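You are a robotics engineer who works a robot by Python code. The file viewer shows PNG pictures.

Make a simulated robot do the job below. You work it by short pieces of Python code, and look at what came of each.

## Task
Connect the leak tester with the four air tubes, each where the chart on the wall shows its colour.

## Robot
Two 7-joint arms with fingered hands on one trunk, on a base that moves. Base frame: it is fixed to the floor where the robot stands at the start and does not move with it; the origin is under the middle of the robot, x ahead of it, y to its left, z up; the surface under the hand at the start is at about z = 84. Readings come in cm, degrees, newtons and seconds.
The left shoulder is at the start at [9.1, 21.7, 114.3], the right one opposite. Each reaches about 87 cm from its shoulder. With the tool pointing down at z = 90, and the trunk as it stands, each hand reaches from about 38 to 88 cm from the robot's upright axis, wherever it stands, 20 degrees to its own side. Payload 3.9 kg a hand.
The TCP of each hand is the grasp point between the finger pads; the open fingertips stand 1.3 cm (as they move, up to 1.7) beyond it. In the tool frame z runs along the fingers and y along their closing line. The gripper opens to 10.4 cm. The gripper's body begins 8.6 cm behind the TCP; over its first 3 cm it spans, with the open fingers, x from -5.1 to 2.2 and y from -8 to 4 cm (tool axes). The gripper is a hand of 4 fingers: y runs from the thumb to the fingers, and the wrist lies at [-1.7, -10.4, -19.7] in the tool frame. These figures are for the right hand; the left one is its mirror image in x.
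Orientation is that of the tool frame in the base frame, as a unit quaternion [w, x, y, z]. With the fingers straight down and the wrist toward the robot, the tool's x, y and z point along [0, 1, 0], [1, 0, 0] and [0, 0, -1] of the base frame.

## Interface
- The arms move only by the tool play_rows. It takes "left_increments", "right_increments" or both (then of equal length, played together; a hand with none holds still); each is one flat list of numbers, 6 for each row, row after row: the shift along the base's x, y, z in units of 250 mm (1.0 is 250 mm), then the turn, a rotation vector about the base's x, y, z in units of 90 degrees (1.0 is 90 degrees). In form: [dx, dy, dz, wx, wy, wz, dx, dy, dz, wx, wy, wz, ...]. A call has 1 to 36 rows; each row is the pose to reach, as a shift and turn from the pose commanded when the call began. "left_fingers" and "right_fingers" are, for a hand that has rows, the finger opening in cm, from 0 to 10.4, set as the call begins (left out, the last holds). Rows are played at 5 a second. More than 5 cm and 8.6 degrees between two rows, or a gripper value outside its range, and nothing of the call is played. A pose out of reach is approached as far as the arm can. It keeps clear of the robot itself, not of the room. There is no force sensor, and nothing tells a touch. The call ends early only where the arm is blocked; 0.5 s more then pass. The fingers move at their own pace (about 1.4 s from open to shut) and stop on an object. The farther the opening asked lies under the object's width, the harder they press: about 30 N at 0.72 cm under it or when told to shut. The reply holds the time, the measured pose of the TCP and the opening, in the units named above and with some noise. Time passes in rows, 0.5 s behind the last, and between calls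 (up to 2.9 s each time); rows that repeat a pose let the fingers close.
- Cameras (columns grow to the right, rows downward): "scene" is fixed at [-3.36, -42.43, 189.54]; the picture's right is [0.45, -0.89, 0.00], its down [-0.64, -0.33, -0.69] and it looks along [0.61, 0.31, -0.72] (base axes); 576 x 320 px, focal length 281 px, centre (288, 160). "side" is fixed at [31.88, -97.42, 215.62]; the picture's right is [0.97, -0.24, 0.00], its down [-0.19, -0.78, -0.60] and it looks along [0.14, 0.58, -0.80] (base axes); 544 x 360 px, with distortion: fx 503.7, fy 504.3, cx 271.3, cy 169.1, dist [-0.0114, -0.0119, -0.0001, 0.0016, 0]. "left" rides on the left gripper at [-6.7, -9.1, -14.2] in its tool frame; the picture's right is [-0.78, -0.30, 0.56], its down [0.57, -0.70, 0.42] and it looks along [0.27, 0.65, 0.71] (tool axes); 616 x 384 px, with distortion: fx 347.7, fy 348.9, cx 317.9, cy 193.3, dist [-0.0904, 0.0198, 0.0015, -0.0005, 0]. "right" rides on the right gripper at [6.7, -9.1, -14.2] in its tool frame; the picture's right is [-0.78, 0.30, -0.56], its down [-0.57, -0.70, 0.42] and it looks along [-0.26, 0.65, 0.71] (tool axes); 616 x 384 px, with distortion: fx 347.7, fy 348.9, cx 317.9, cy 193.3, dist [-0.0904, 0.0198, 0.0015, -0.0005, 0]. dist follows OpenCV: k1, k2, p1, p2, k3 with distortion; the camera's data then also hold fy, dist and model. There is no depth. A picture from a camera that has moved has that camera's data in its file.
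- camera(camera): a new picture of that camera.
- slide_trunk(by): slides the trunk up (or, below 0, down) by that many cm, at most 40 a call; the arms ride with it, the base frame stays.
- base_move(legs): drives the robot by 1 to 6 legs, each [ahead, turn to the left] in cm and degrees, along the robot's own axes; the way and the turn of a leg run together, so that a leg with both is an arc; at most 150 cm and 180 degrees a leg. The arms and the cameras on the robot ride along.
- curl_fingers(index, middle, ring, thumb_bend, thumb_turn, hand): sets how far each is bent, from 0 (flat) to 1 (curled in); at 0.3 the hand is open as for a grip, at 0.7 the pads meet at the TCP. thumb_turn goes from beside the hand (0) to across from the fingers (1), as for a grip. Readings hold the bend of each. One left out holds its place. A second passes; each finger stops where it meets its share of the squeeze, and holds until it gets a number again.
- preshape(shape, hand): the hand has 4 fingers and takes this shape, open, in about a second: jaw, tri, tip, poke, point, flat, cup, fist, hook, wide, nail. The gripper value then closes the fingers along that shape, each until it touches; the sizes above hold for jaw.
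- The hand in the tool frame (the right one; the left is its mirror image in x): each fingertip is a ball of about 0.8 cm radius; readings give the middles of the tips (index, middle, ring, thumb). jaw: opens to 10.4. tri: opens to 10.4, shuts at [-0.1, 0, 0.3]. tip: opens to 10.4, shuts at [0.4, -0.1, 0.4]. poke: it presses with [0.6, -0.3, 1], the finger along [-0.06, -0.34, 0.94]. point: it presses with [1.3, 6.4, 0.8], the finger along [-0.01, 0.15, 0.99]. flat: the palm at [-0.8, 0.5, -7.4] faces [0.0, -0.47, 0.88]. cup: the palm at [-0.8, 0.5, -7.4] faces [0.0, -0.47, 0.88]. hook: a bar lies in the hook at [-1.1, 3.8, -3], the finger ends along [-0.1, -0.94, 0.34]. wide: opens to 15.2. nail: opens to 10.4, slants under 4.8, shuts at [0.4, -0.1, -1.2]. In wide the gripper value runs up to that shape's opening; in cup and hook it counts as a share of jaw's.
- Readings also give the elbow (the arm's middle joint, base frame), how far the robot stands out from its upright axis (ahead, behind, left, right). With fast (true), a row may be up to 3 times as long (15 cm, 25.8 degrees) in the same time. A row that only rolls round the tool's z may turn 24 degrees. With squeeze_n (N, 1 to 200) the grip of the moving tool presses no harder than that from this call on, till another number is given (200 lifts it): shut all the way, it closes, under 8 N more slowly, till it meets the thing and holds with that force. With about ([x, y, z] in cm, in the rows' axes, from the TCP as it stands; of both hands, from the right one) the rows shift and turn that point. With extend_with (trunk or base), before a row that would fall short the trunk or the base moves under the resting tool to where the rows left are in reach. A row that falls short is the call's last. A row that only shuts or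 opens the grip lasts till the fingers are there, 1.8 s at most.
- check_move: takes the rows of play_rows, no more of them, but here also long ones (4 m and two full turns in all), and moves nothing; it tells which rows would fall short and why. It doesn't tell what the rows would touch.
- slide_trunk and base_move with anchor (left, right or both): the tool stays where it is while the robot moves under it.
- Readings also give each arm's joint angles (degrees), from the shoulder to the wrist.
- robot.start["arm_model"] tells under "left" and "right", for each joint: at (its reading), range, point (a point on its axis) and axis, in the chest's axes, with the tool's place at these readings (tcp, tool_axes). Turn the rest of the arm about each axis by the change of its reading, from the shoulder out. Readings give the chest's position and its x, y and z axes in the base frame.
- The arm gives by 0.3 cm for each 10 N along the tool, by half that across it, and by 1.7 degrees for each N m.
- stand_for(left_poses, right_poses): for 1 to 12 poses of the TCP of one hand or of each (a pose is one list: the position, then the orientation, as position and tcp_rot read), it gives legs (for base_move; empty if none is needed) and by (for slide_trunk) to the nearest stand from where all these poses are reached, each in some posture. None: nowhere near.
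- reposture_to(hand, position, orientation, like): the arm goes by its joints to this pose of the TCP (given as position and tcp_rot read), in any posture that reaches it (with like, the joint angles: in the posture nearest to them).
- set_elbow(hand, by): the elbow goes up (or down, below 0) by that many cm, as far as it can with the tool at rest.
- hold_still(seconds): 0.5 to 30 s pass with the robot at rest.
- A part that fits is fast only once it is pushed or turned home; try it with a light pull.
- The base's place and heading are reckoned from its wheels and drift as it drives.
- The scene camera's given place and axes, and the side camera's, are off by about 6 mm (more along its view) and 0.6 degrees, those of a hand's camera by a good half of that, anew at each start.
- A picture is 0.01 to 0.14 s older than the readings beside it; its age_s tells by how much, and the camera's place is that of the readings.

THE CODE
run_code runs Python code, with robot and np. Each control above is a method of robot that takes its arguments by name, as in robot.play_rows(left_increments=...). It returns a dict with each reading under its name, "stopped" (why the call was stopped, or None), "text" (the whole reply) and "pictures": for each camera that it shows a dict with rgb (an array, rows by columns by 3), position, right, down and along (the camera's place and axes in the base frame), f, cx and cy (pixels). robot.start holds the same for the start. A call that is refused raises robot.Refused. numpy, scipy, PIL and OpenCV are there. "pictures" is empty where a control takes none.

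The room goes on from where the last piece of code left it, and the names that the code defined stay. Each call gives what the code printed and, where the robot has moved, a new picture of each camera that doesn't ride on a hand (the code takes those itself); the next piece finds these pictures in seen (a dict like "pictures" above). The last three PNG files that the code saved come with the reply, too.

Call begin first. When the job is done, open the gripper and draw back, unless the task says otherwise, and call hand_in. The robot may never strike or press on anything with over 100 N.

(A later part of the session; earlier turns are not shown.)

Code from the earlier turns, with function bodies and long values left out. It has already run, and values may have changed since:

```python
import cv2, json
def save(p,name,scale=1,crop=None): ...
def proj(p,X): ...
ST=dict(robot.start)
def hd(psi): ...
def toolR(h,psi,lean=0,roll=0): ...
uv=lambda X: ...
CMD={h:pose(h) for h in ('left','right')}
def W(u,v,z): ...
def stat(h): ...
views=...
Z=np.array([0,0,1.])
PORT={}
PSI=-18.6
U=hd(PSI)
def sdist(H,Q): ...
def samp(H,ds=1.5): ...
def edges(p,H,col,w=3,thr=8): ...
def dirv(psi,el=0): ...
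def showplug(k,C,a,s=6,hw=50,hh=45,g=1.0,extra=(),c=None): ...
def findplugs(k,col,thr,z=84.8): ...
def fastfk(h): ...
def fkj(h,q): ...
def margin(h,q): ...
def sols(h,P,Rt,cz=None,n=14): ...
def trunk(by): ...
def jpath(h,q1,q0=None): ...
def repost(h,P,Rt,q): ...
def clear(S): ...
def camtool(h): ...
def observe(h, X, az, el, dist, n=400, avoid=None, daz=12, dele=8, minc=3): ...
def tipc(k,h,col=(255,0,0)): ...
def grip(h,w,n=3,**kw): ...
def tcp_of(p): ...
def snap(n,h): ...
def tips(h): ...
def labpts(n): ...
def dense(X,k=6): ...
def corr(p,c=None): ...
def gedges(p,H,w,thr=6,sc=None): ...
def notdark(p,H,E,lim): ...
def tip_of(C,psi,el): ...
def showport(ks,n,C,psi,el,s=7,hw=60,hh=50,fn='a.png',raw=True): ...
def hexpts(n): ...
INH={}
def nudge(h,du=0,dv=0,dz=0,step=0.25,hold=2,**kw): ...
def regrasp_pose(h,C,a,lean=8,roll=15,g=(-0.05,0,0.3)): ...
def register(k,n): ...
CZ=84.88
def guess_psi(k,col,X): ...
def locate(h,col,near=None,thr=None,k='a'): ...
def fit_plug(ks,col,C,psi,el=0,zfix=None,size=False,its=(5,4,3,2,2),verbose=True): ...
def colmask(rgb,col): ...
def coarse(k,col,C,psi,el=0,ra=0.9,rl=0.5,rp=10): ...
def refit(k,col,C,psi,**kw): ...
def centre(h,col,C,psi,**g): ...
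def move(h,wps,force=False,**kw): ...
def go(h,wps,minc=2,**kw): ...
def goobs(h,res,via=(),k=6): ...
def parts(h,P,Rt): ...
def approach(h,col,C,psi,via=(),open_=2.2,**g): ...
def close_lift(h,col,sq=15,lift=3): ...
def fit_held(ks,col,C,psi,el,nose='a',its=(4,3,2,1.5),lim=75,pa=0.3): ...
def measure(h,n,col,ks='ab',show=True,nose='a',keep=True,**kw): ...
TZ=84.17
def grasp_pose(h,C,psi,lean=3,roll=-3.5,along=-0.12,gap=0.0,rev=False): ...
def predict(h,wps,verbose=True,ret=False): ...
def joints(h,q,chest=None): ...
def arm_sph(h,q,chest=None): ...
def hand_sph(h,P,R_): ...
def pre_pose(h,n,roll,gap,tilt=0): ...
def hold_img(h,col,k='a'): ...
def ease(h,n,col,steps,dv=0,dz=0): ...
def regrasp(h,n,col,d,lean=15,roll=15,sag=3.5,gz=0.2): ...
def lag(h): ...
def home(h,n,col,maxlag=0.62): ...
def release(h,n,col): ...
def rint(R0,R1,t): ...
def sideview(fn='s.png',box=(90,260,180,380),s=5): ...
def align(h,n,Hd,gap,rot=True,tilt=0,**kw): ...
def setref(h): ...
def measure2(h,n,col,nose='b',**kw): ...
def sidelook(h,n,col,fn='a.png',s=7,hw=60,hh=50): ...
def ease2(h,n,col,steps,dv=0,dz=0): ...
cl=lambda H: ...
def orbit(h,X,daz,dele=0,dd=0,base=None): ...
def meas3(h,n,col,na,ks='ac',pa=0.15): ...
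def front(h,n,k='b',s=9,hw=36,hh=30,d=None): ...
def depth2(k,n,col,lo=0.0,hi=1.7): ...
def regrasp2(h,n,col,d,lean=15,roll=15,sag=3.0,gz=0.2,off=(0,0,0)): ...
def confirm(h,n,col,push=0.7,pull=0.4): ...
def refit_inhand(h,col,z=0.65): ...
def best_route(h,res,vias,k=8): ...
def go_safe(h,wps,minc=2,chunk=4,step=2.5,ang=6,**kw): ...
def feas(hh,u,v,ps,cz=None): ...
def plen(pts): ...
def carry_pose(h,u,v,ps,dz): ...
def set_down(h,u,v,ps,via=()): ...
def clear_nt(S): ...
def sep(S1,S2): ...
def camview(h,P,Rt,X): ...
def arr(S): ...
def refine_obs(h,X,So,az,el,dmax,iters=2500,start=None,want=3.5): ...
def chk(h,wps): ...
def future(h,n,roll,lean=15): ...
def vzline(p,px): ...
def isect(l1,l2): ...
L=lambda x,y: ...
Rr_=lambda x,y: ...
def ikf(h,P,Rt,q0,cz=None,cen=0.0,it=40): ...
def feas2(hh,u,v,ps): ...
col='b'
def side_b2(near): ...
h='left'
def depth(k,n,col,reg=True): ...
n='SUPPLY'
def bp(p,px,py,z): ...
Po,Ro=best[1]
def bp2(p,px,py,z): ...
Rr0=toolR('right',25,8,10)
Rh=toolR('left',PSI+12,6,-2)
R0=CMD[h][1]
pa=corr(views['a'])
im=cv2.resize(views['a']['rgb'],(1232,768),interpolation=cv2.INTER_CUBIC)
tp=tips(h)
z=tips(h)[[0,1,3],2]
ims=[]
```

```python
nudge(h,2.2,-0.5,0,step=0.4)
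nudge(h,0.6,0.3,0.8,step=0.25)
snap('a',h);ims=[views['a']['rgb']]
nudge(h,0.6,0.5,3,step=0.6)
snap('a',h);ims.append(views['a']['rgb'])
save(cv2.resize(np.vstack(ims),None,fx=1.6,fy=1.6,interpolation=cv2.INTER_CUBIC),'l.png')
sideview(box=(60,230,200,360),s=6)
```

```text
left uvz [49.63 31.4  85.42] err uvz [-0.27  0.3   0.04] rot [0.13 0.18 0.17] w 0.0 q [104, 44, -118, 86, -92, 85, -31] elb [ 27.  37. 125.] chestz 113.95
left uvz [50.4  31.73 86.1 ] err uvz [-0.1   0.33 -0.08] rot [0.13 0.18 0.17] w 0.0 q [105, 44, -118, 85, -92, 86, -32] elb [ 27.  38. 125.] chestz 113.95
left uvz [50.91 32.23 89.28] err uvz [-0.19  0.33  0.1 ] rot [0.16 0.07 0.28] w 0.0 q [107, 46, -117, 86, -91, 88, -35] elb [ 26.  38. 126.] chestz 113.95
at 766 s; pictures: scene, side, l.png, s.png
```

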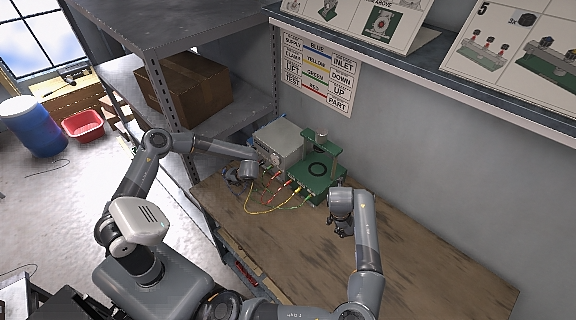

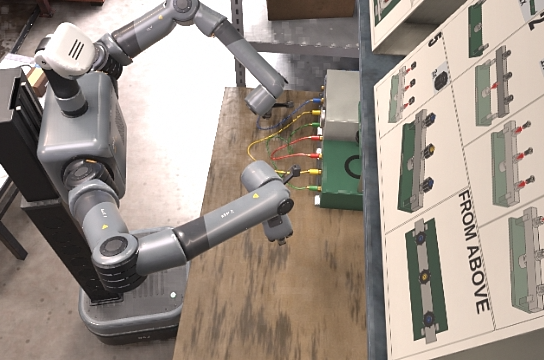

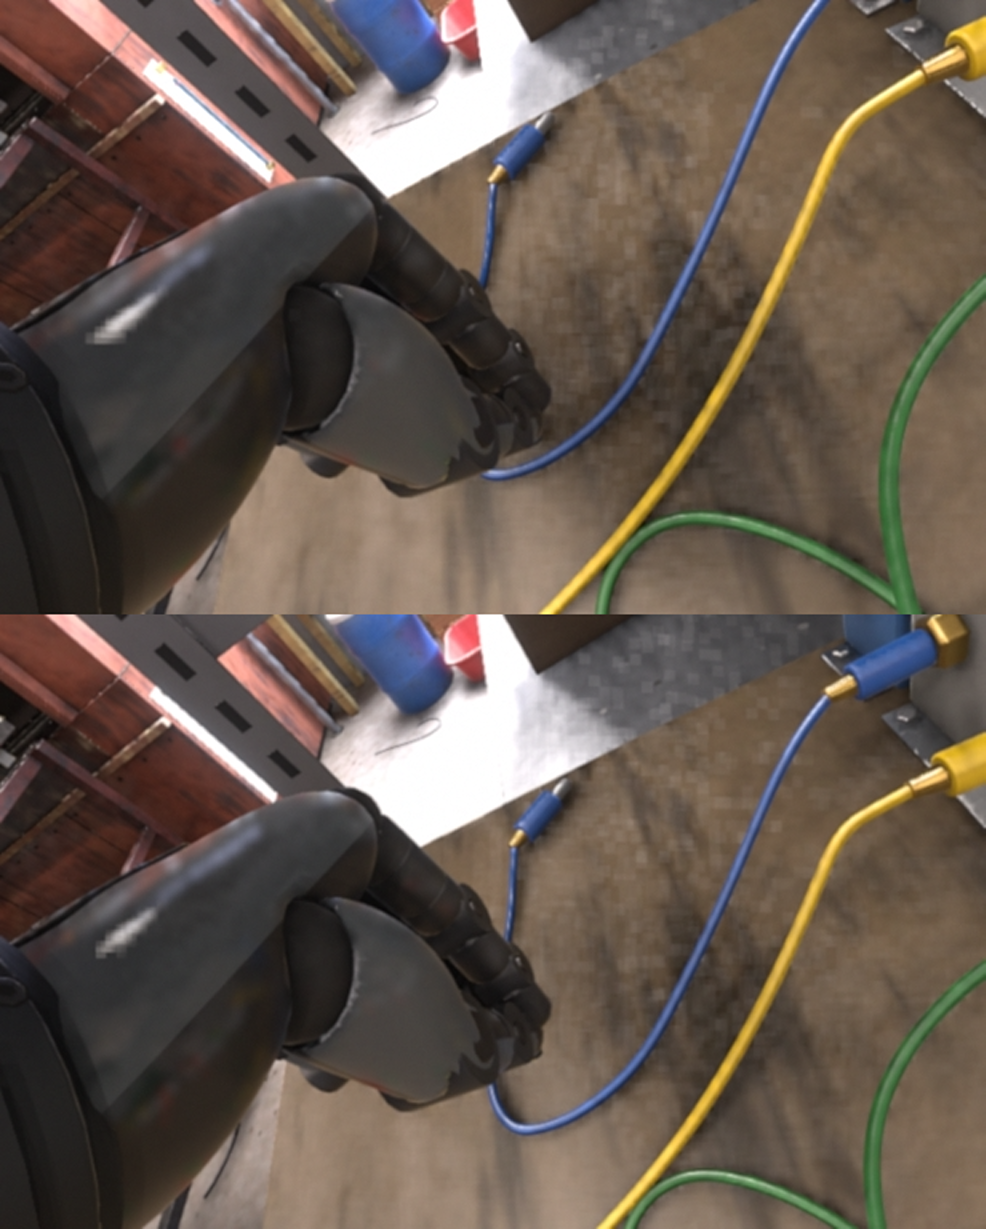

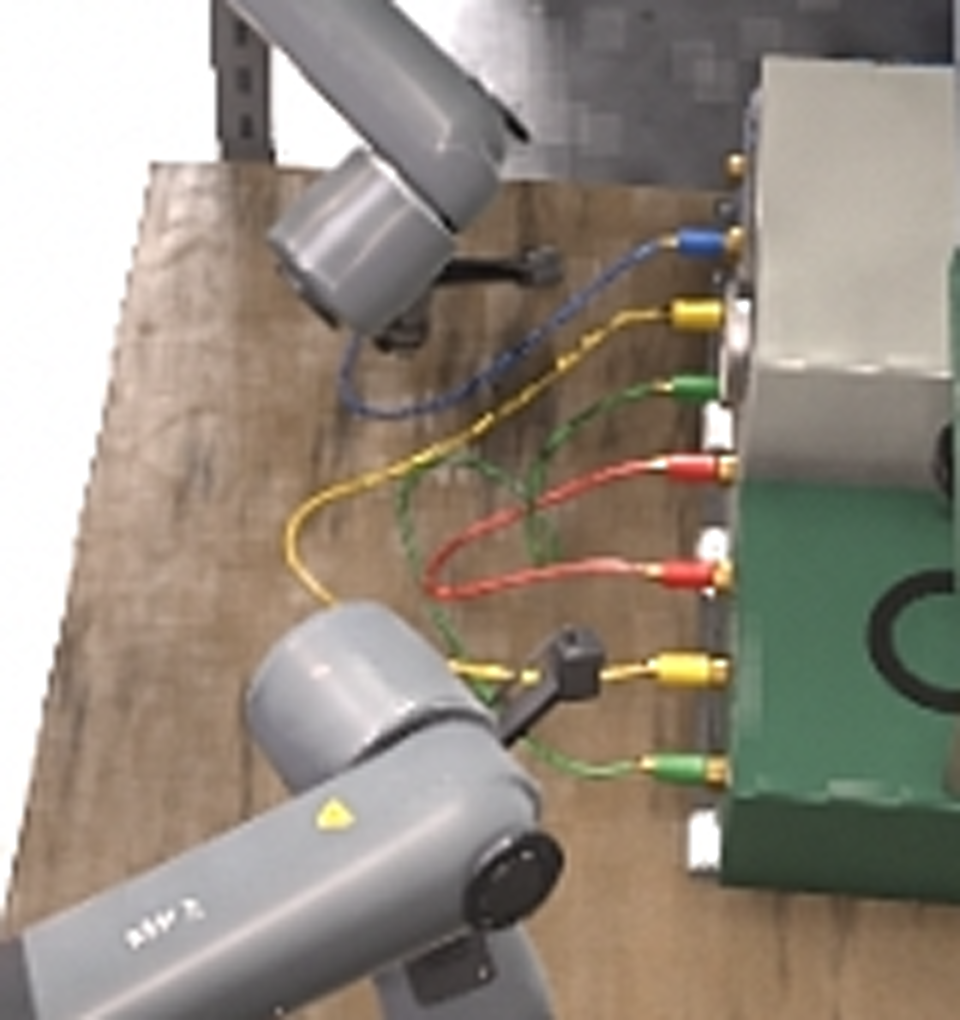

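```python
pa=corr(views['a'])
X=bp(pa,537/1.6,(815-614.4)/1.6,CZ);print(uv(X))
C,psi,_=fit_plug(['a'],'b',X,PSI+35,zfix=CZ)
print('bench heading',psi-PSI)
save(showplug('a',C,hd(psi),8,40,40,0.7),'g.png')
for lean,roll in [(3,-4),(0,-4),(0,-8)]:
    P,Rt=grasp_pose(h,C,psi,lean=lean,roll=roll)
    for Q in (P,P+Z*2.2-hd(psi)*2.8):
        parts(h,Q,Rt)
```

```text
[51.7  46.82 84.88]
b uvz [51.71 46.8  84.88] psi 18.5 el -0.0 n [45] med 0.09
bench heading 37.145664878184796
q [  95.   46. -121.   57.  -84.   91.  -42.] e 0.01 arm (3.2, 'rackfront', [38.0, 42.0, 117.0]) upper hand (3.5, 'post', [48.0, 47.0, 92.0])
q [ 100.   51. -121.   67.  -85.   93.  -38.] e 0.00 arm (3.0, 'rackfront', [36.0, 42.0, 120.0]) upper hand (3.4, 'post', [45.0, 45.0, 95.0])
q [  94.   45. -120.   53.  -83.   92.  -46.] e 0.01 arm (3.2, 'rackfront', [38.0, 42.0, 117.0]) upper hand (3.6, 'post', [48.0, 47.0, 93.0])
q [  99.   50. -121.   64.  -83.   94.  -41.] e 0.00 arm (2.9, 'rackfront', [36.0, 42.0, 119.0]) upper hand (3.3, 'post', [46.0, 45.0, 95.0])
q [  94.   42. -121.   51.  -84.   95.  -46.] e 0.00 arm (4.4, 'post', [39.0, 41.0, 117.0]) upper hand (3.5, 'tester', [64.0, 42.0, 99.0])
q [  99.   47. -122.   62.  -84.   97.  -41.] e 0.00 arm (4.1, 'rackfront', [37.0, 41.0, 119.0]) upper hand (3.8, 'beam', [49.0, 47.0, 96.0])
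at 766 s; pictures: g.png
```

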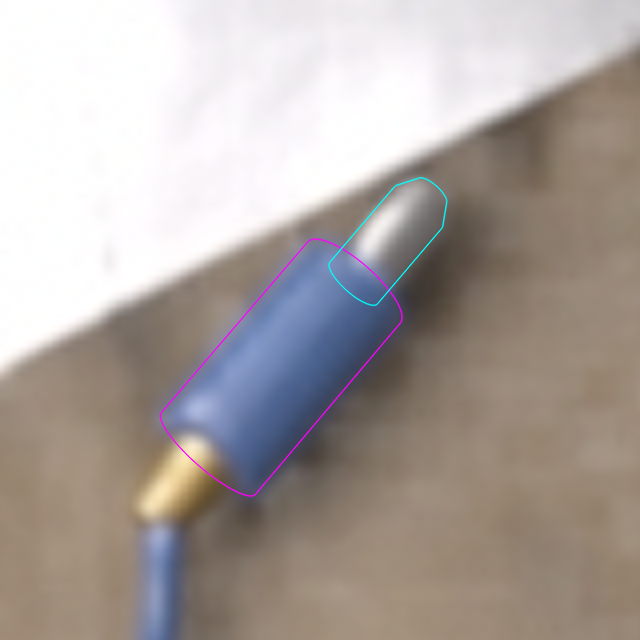

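```python
P,Rt=grasp_pose(h,C,psi,lean=2,roll=-4.5)
C2,psi2=approach(h,'b',C,psi,via=[(W(50,38,90),rint(CMD[h][1],Rt,0.7))],lean=2,roll=-4.5,along=-0.1)
stat(h)
```

```text
left clear (2.8, 'post', [46.0, 48.0, 91.0]) other arm 31.0 ikerr 0.0 q [  99.   50. -121.   66.  -84.   94.  -39.]
left uvz [49.41 45.54 87.77] err uvz [-0.11  0.3   0.13] rot [ 0.15  0.07 -0.03] w 2.16 q [100, 50, -121, 66, -84, 93, -39] elb [ 26.  41. 123.] chestz 114.1
b uvz [51.94 46.78 84.88] psi 18.5 el -0.0 n [73] med 0.08
left uvz [52.02 46.82 85.5 ] err uvz [0.04 0.23 0.06] rot [ 0.05  0.02 -0.08] w 2.16 q [95, 45, -120, 55, -84, 92, -43] elb [ 27.  40. 120.] chestz 114.1
in tool (array([-0.01, -0.18,  0.67]), array([-1.  , -0.  ,  0.04])) tips z [85.37 85.31 85.12] [[-0.84, 1.82, 0.38], [1.1, 1.84, 0.37], [2.98, -0.68, -5.42], [-0.01, -1.93, 0.29]]
left uvz [52.02 46.82 85.5 ] err uvz [0.04 0.23 0.06] rot [ 0.05  0.02 -0.08] w 2.16 q [95, 45, -120, 55, -84, 92, -43] elb [ 27.  40. 120.] chestz 114.1
at 770 s; pictures: scene, side, g.png
```

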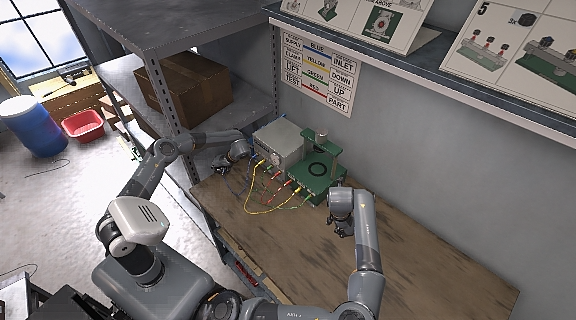

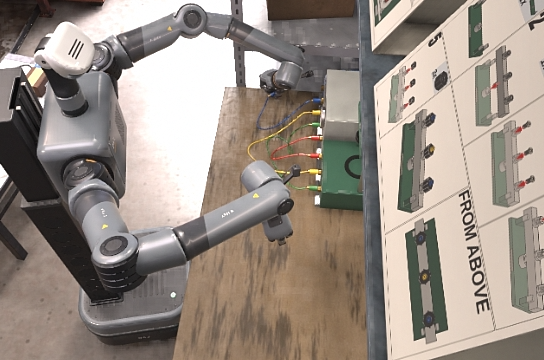

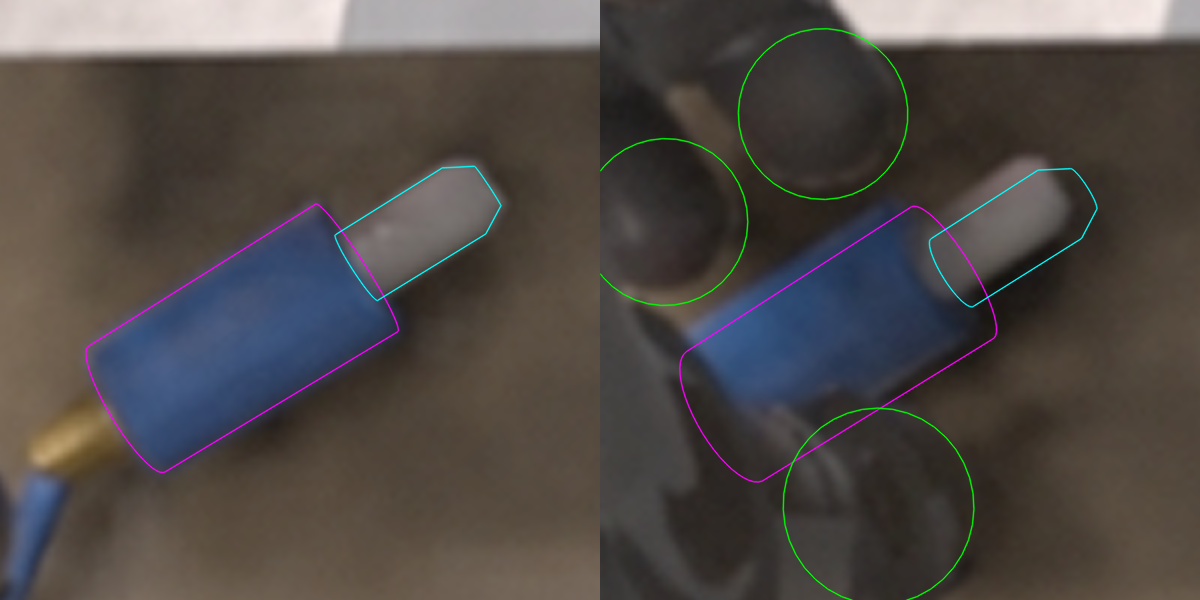

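```python
nudge(h,0,0,-0.24,step=0.12)
print(ST['left_fingertips'])
INH[h]=(np.array([0.16,-0.17,0.6]),INH[h][1])
close_lift(h,'b',sq=10,lift=2.0)
ih=refit_inhand(h,'b',0.62)
```

```text
left uvz [51.86 46.93 85.35] err uvz [-0.13  0.35  0.15] rot [ 0.05  0.02 -0.08] w 2.24 q [95, 45, -120, 55, -84, 92, -43] elb [ 27.  40. 120.] chestz 114.1
[[-0.84, 1.82, 0.38], [1.1, 1.84, 0.37], [2.98, -0.68, -5.42], [-0.09, -1.97, 0.26]]
left uvz [51.86 46.93 85.35] err uvz [-0.13  0.35  0.15] rot [0.15 0.07 0.04] w 0.69 q [95, 45, -120, 55, -84, 92, -43] elb [ 27.  40. 120.] chestz 114.1
[[-0.84, 0.84, 0.39], [1.07, 1.03, 0.36], [3.07, -0.5, -6.39], [0.04, -1.5, 0.28]] [0.68, 0.68, 1.0, 0.65, 1.0]
left uvz [51.74 46.8  85.82] err uvz [-0.25  0.21  0.12] rot [0.25 0.12 0.15] w 0.68 q [95, 45, -120, 56, -84, 92, -43] elb [ 27.  40. 121.] chestz 114.1
[[-0.76, 0.94, 0.38], [1.07, 1.03, 0.36], [3.07, -0.5, -6.39], [0.04, -1.5, 0.28]]
left uvz [51.82 46.86 87.2 ] err uvz [-0.17  0.27  0.  ] rot [0.15 0.06 0.15] w 0.68 q [97, 46, -120, 56, -84, 93, -44] elb [ 27.  40. 121.] chestz 114.1
[[-0.76, 0.94, 0.38], [1.07, 1.03, 0.36], [3.07, -0.5, -6.39], [0.04, -1.5, 0.28]]
b uvz [51.9  46.64 86.75] psi 16.9 el -0.0 n [41] med 0.08
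(array([ 0.13, -0.23,  0.62]), array([-1.  , -0.03,  0.03]))
at 776 s; pictures: scene, side, h.png
```

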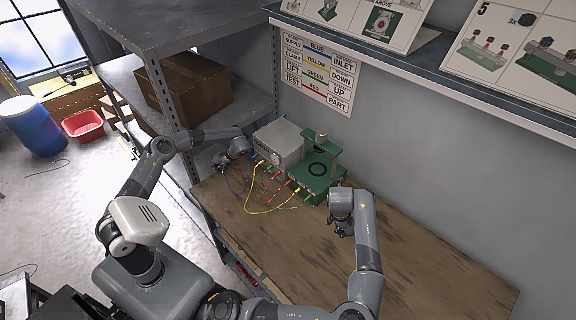

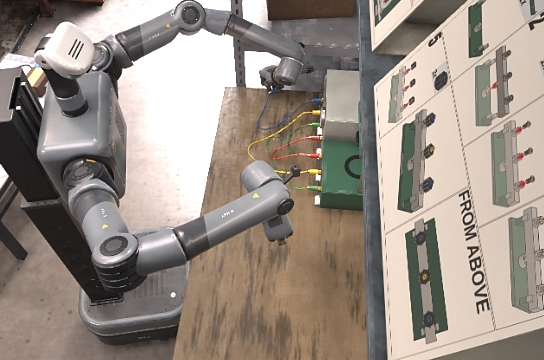

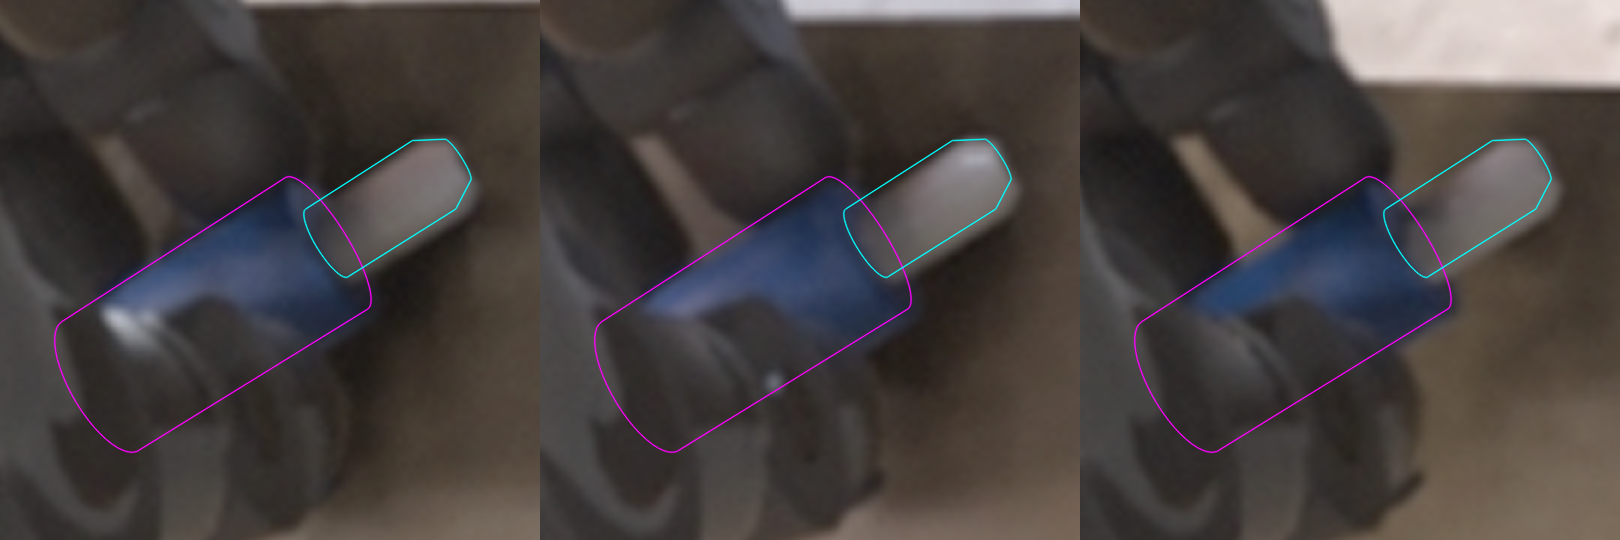

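```python
INH[h]=ih
roll=-3
Pp,Rp=pre_pose(h,n,roll,3.0,3)
Pp=Pp-W(-0.15,0.3,0)
R0=CMD[h][1]
wps=[(W(53,43,89.5),rint(R0,Rp,0.25)),(W(58,42.5,91.5),rint(R0,Rp,0.8)),(Pp+W(-1.5,-3,1.2),Rp),(Pp+W(-0.5,-1.0,0.2),Rp)]
go(h,wps,minc=1.0,step=1.0,ang=3.5)
go(h,[(Pp,Rp)],minc=0.2,step=0.4,ang=3)
print(ST['left_fingertips'])
sideview(box=(60,230,200,360),s=6)
```

```text
left clear (1.5, 'beam', [62.0, 49.0, 97.0]) other arm 38.1 ikerr 0.0 q [  98.   42. -117.   49.  -94.   75.  -72.]
left uvz [62.56 46.27 89.72] err uvz [-0.1   0.17 -0.06] rot [ 0.15 -0.19  0.29] w 0.69 q [98, 43, -117, 50, -95, 75, -71] elb [ 28.  38. 122.] chestz 114.1
left clear (0.6, 'beam', [63.0, 50.0, 97.0]) other arm 43.1 ikerr 0.0 q [  96.   41. -116.   46.  -94.   74.  -74.]
left uvz [62.98 47.32 89.52] err uvz [-0.18  0.22 -0.06] rot [ 0.15 -0.19  0.29] w 0.69 q [97, 42, -116, 47, -94, 74, -73] elb [ 28.  38. 121.] chestz 114.1
[[-0.75, 0.85, 0.37], [1.07, 1.03, 0.36], [3.07, -0.4, -6.41], [0.04, -1.5, 0.28]]
at 782 s; pictures: scene, side, s.png
```

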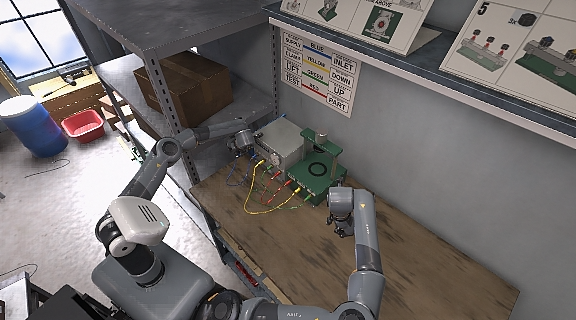

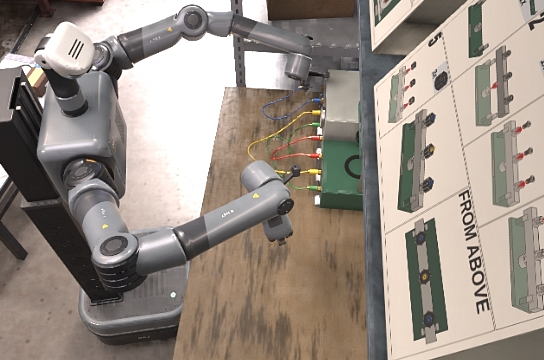

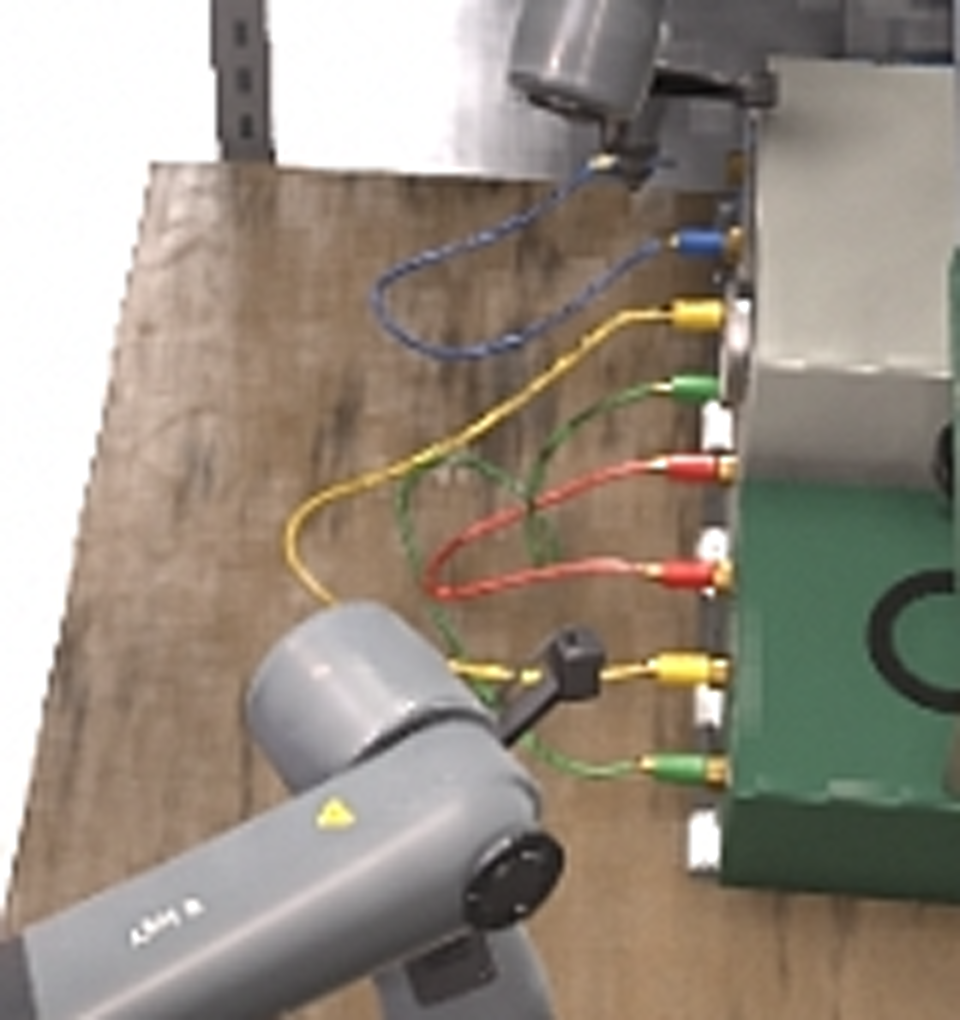

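```python
wps=[(W(57,-6,102),rint(Rr0,Ro,0.35)),(W(55,8,102),rint(Rr0,Ro,0.6)),(W(53,22,100),rint(Rr0,Ro,0.85)),(Po+W(0,-6,4),rint(Rr0,Ro,0.95)),(Po,Ro)]
go('right',wps); stat('left')
Hd=measure(h,n,col,nose='ab',its=(3,2,1.5),pa=0.1,lim=25,keep=False)
print(ST['left_fingertips'])
```

```text
right clear (4.8, 'table', [50.0, 38.0, 90.0]) other arm 4.2 ikerr 0.0 q [ 80.  21. -90.  67. -37.  18. -18.]
right uvz [52.56 40.16 94.01] err uvz [-0.01  0.29  0.01] rot [-0.2   0.27 -0.12] w 2.12 q [80, 21, -89, 66, -40, 19, -15] elb [ 42. -13. 110.] chestz 113.84
left uvz [62.96 47.47 89.56] err uvz [-0.2   0.37 -0.02] rot [ 0.15 -0.19  0.29] w 0.69 q [97, 42, -116, 47, -94, 74, -73] elb [ 28.  38. 121.] chestz 113.84
reg a SUPPLY graz 3 px [-1.6  -0.93] off uvz [ 0.04 -0.07 -0.04] n [73] med 0.40
reg b SUPPLY graz 25 px [-0.34 -0.05] off uvz [-0.02  0.01  0.  ] n [54, 82] med 0.28
held uvz [62.91 47.08 88.98] yaw 0.6 el 6.1 n [(31, 15), (20, 8)] med 0.22
TIP-PORT [-3.04 -0.09  0.18] in tool [ 0.12 -0.3   0.62] [-1.   -0.02 -0.02] tcp(cam)-cmd [-0.24  0.31  0.08]
[[-0.75, 0.85, 0.37], [1.07, 1.03, 0.36], [3.07, -0.4, -6.41], [0.04, -1.5, 0.28]]
at 786 s; pictures: scene, side, a.png
```

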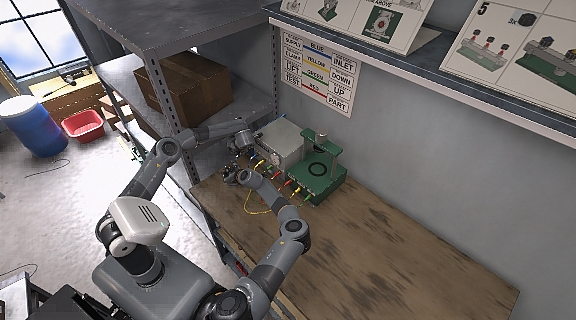

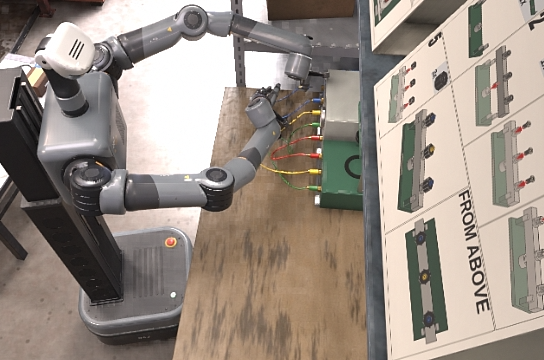

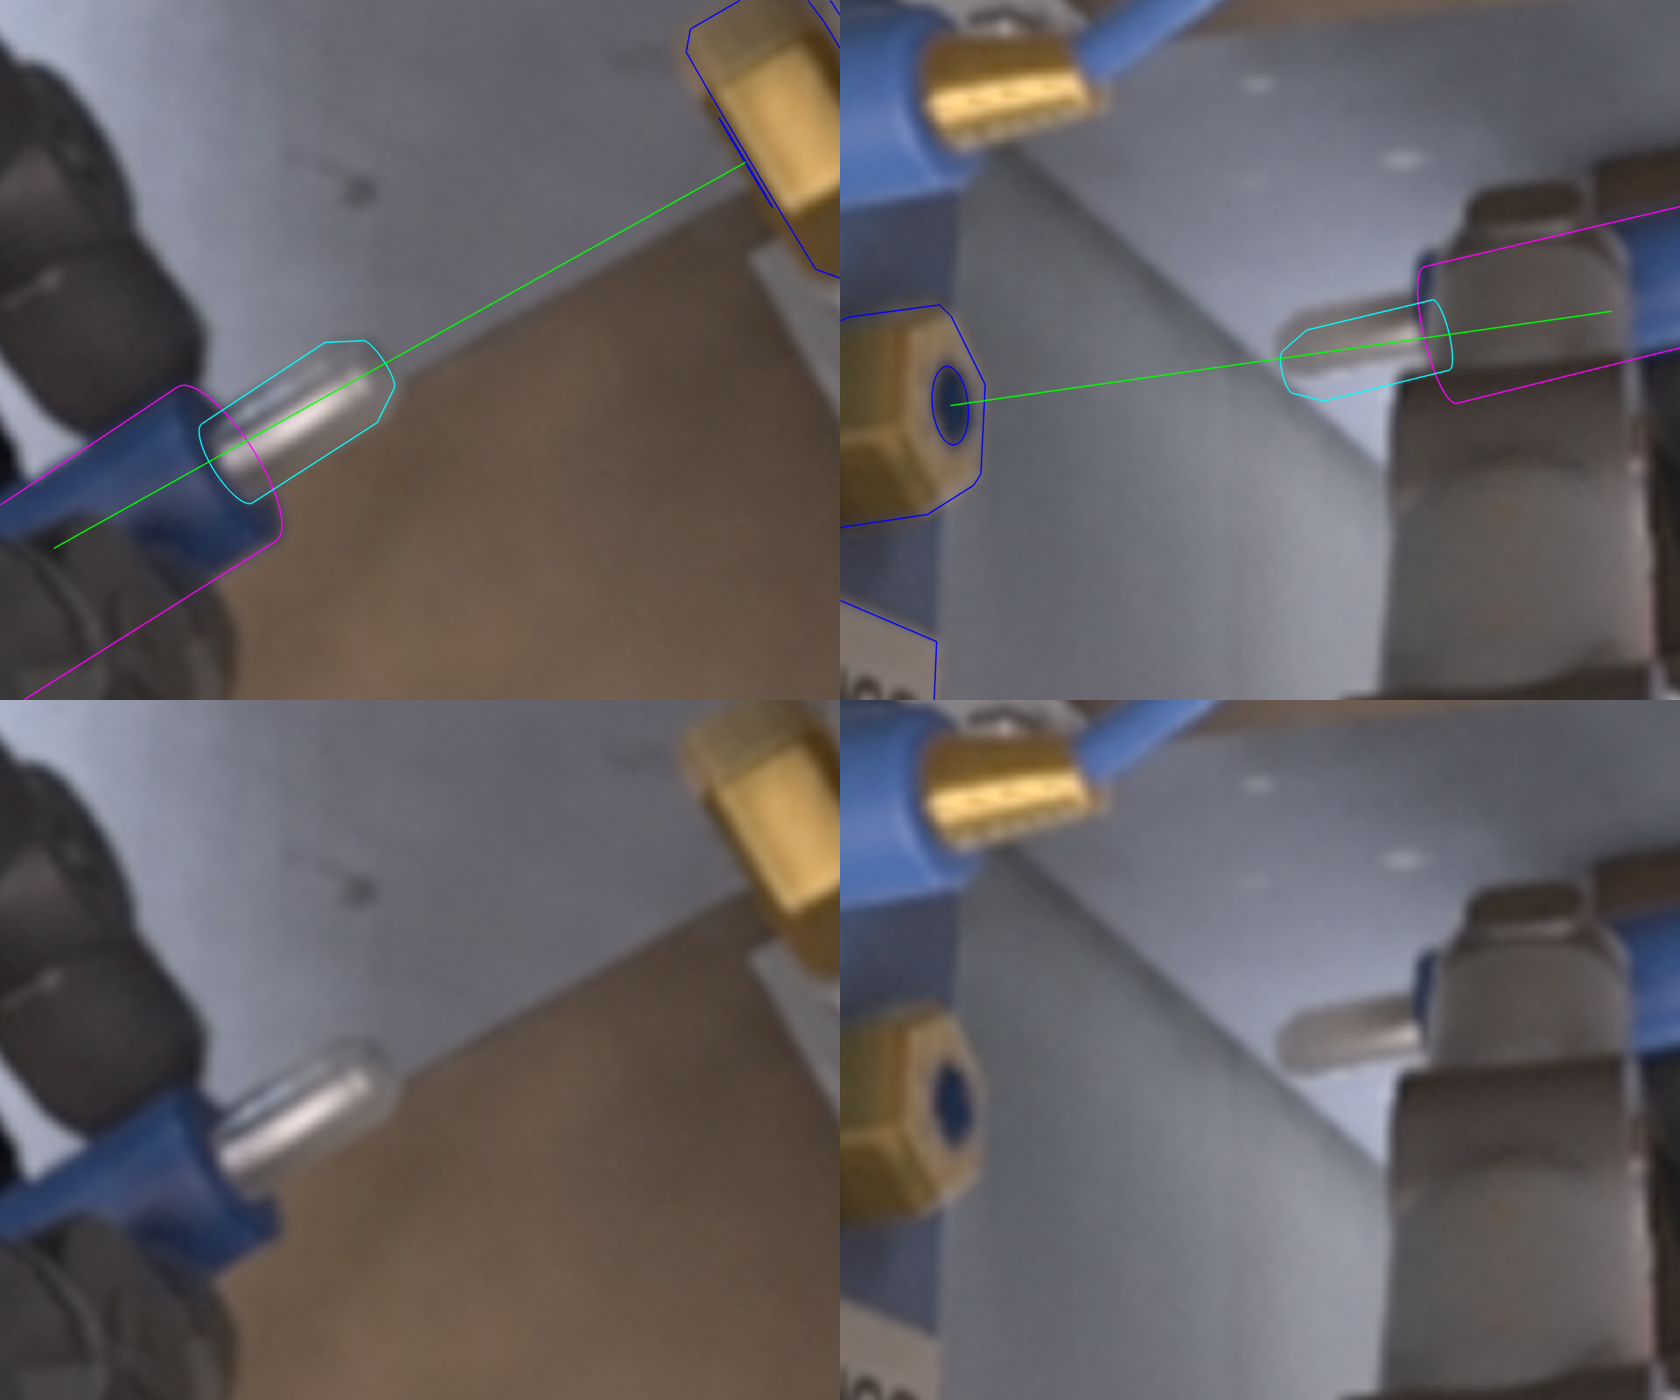

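```python
a0=dirv(PSI+4.5,0);T0=PORT[n]+W(-3.03,0.08,-0.14);C0=T0-a0*2.675
Hd=fit_held('ab',col,C0,PSI+4.5,0,nose='ab',its=(1.5,1.2,1.0),pa=0.1,lim=25)
print(uv(tip_of(*Hd)-PORT[n]))
showport('ab',n,*Hd,s=7,hw=60)
```

```text
held uvz [62.9  47.11 88.93] yaw 2.1 el 3.9 n [(32, 15), (19, 2)] med 0.16
[-3.04  0.01  0.03]
at 786 s; pictures: a.png
```

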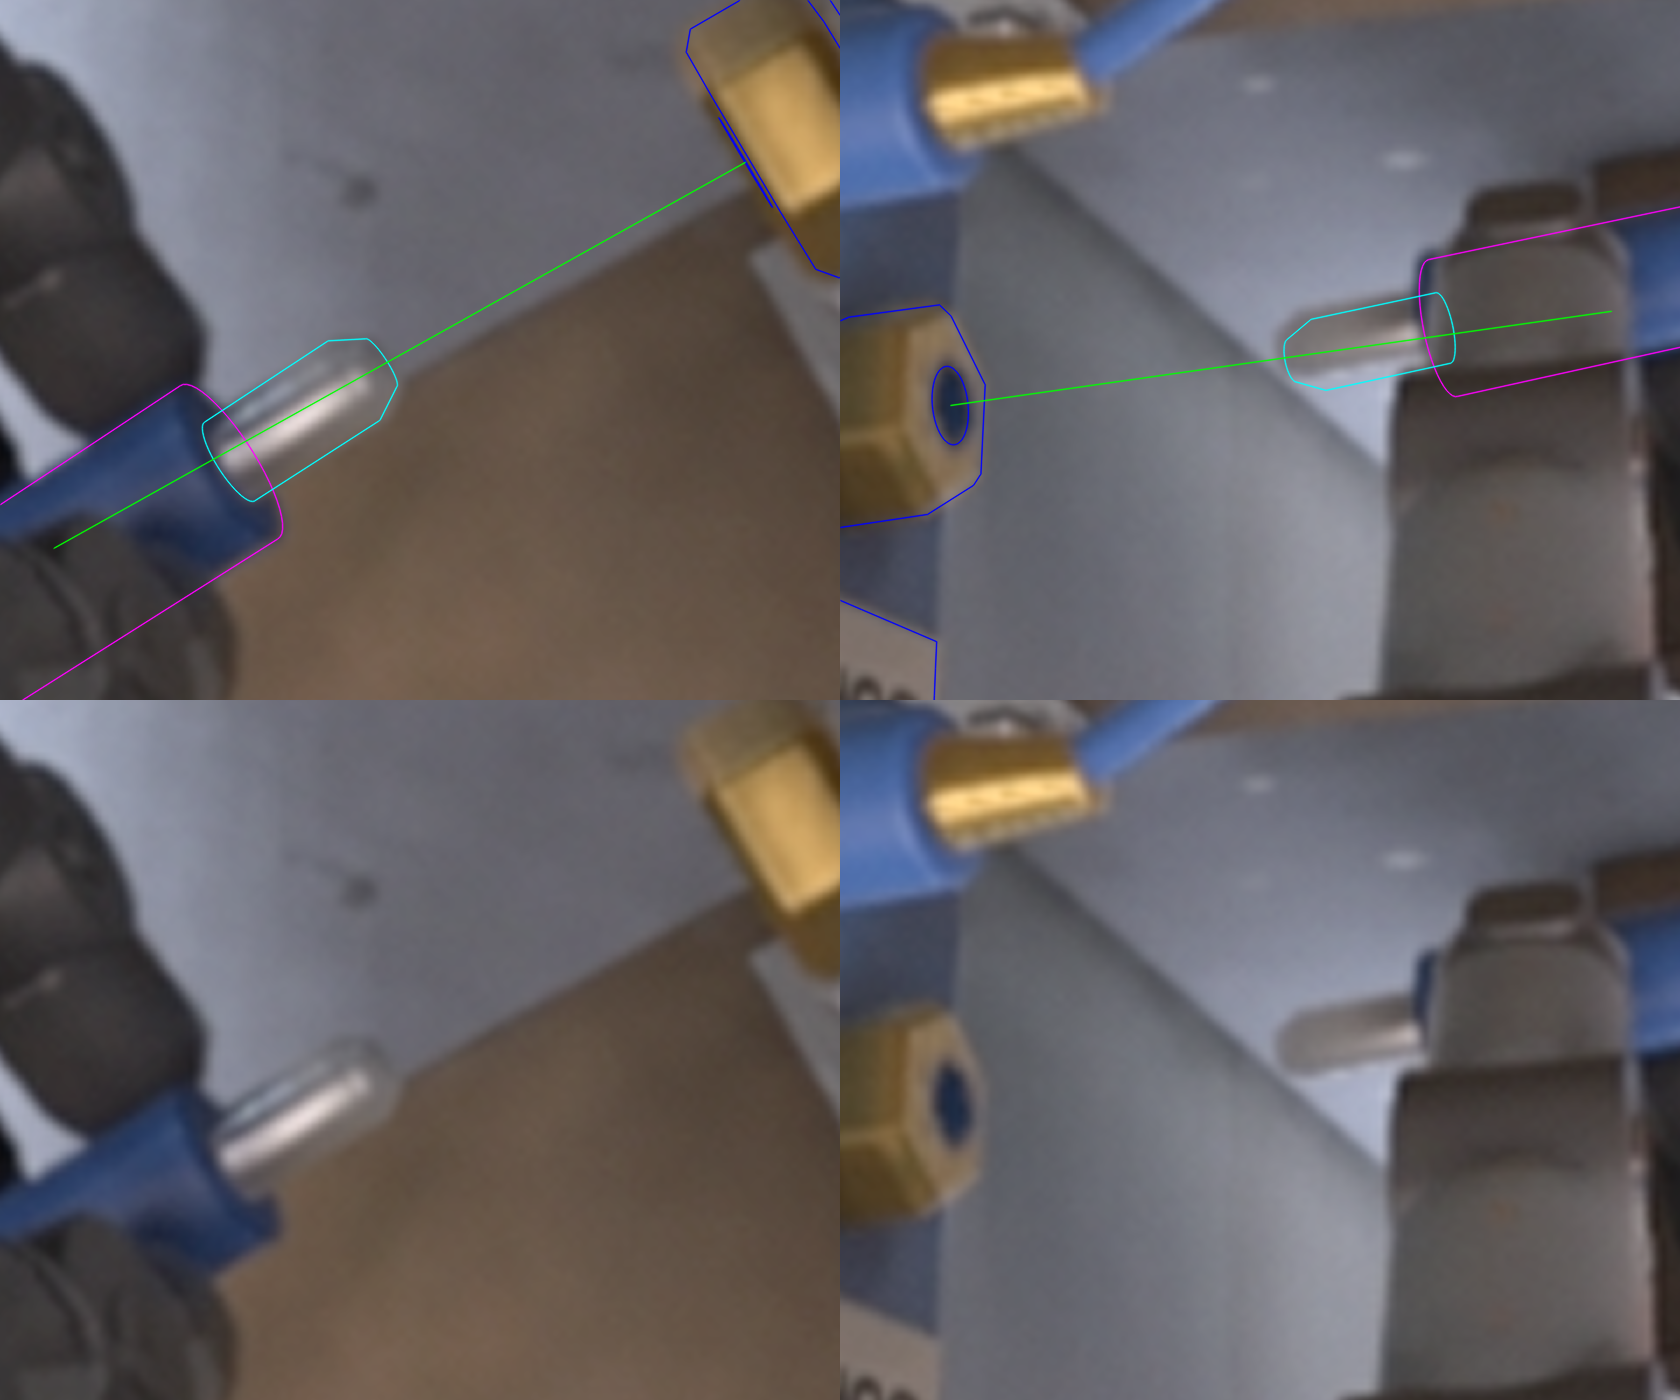

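```python
def snapavg(k,hh,N=4):
    acc=[]
    for i in range(N):
        snap(k,hh);acc.append(views[k]['rgb'].astype(np.float32))
    views[k]['rgb']=np.clip(np.mean(acc,0),0,255).astype(np.uint8);views[k]['f32']=np.mean(acc,0)
def strip(k,n,u0=-8,u1=1.2,hw=1.3,ppc=150):
    p=corr(views[k]);d=PORT[n]-np.array(p['position']);d-=U*(d@U);d/=np.linalg.norm(d)
    nr=np.cross(U,d);nr*=np.sign(nr[2])
    us=np.arange(u0,u1,1/ppc);ys=np.arange(hw,-hw,-1/ppc)
    X=PORT[n]+us[None,:,None]*U+ys[:,None,None]*nr
    q=np.array(proj(p,X.reshape(-1,3))).reshape(len(ys),len(us),2).astype(np.float32)
    src=views[k].get('f32',views[k]['rgb'].astype(np.float32))
    im=cv2.remap(src,q[...,0],q[...,1],cv2.INTER_CUBIC)
    return im,us,ys,uv(nr)[1:]
def stripshow(n,u0,u1,ppc=170,ks='ab',lo=40,hi=200):
    out=[]
    for k in ks:
        im,us,ys,nr=strip(k,n,u0,u1,1.2,ppc);print(k,'normal v,z',nr)
        g=np.clip((im-lo)/(hi-lo),0,1)**0.8*255;g=np.ascontiguousarray(g.astype(np.uint8))
        for y in (-0.35,0,0.35):
            r=int(round((1.2-y)*ppc))
            for x in range(0,g.shape[1],34): cv2.line(g,(x,r),(x+8,r),(0,255,0) if y==0 else (255,0,0),1)
        for u in np.arange(np.ceil(u0),u1):
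            c=int(round((u-u0)*ppc));cv2.line(g,(c,0),(c,14),(255,255,0),1);cv2.putText(g,'%d'%u,(c+3,26),0,0.5,(255,255,0),1)
        out.append(g)
    return np.vstack(out)
def edges(k,n,ua,ub,w,rng=0.2):
    im,us,ys,nr=strip(k,n,ua,ub,1.3,100);pr=im.mean(1);g=np.linalg.norm(np.gradient(pr,axis=0),axis=1);res=[]
    for s in (1,-1):
        m=np.abs(ys-s*w)<rng;i=np.where(m)[0][g[m].argmax()];res.append((round(float(ys[i]),2),round(float(g[i]),1)))
    return res,round((res[0][0]+res[1][0])/2,3)
snapavg('a','left');snapavg('b','right');register('a',n);register('b',n)
save(stripshow(n,-8,1.2),'a.png')
for k in 'ab':
    print(k,'nose',edges(k,n,-4.1,-3.4,0.35,0.25),'hex',edges(k,n,0.3,0.7,0.92))
```

```text
reg a SUPPLY graz 3 px [-1.59 -0.95] off uvz [ 0.04 -0.07 -0.04] n [72] med 0.44
reg b SUPPLY graz 25 px [-0.42 -0.07] off uvz [-0.02  0.01  0.  ] n [54, 81] med 0.25
a normal v,z [0.84 0.55]
b normal v,z [0.35 0.94]
a nose ([(0.15, 7.0), (-0.13, 17.4)], 0.01) hex ([(1.04, 2.2), (-1.04, 5.0)], 0.0)
b nose ([(0.17, 8.3), (-0.44, 8.1)], -0.135) hex ([(0.96, 2.2), (-0.88, 1.7)], 0.04)
at 786 s; pictures: a.png
```

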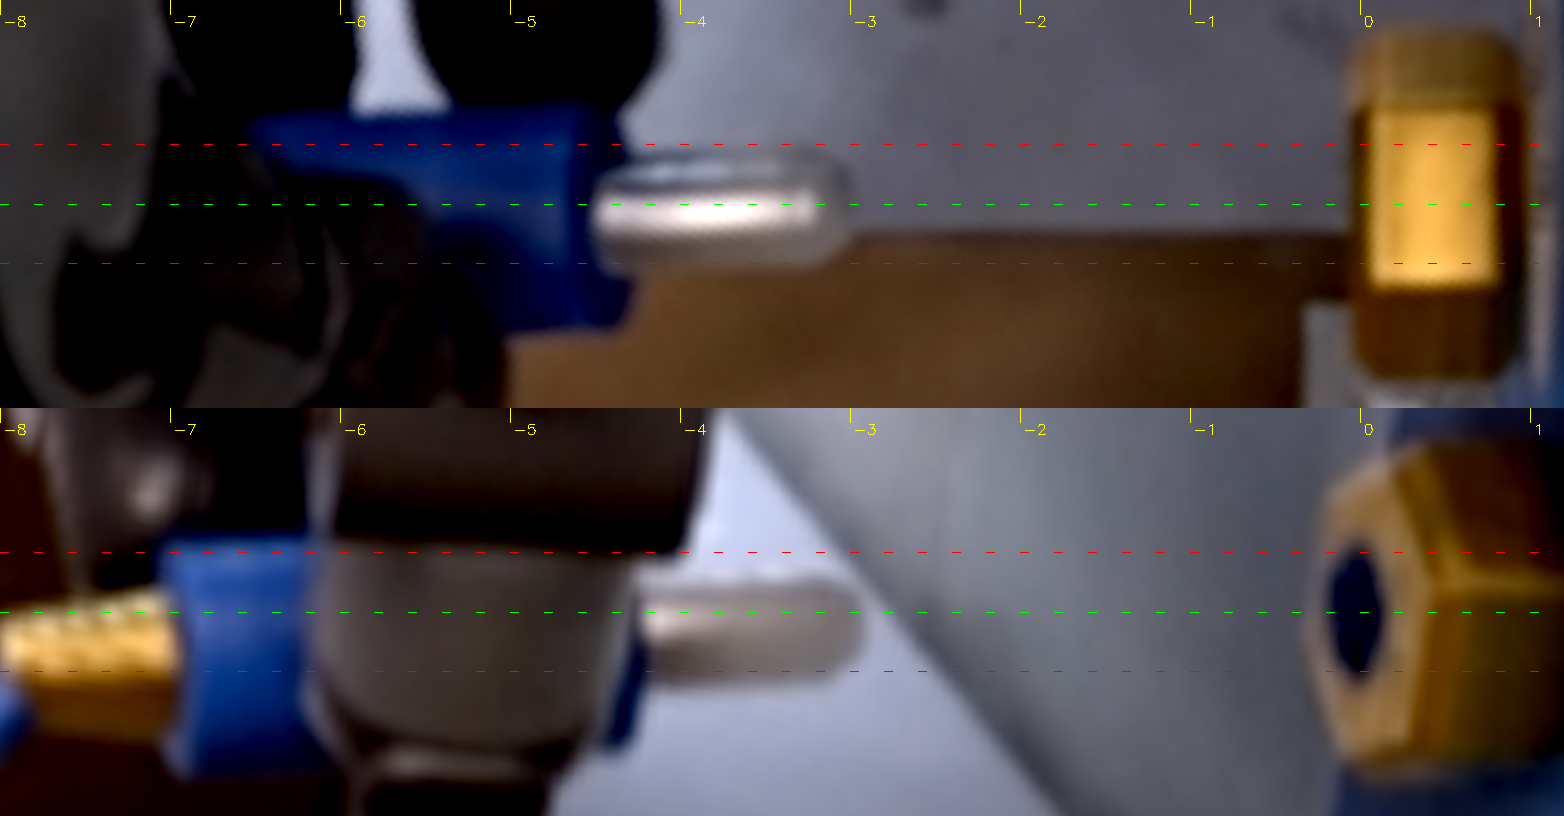

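```python
nudge(h,2.15,0,0,step=0.2,hold=3)
snapavg('a','left');snapavg('b','right');register('a',n);register('b',n)
save(stripshow(n,-6,1.2,ppc=200),'a.png');print(ST['left_fingertips'])
```

```text
left uvz [65.09 47.38 89.61] err uvz [-0.22  0.29  0.03] rot [ 0.15 -0.19  0.29] w 0.69 q [94, 37, -115, 36, -93, 75, -78] elb [ 29.  36. 119.] chestz 113.83
reg failed a
reg b SUPPLY graz 25 px [-0.86  0.6 ] off uvz [-0.05  0.01 -0.04] n [53, 80] med 0.22
a normal v,z [0.84 0.55]
b normal v,z [0.35 0.94]
[[-0.75, 0.85, 0.37], [1.07, 1.03, 0.36], [3.07, -0.4, -6.41], [0.04, -1.5, 0.28]]
at 789 s; pictures: scene, side, a.png
```

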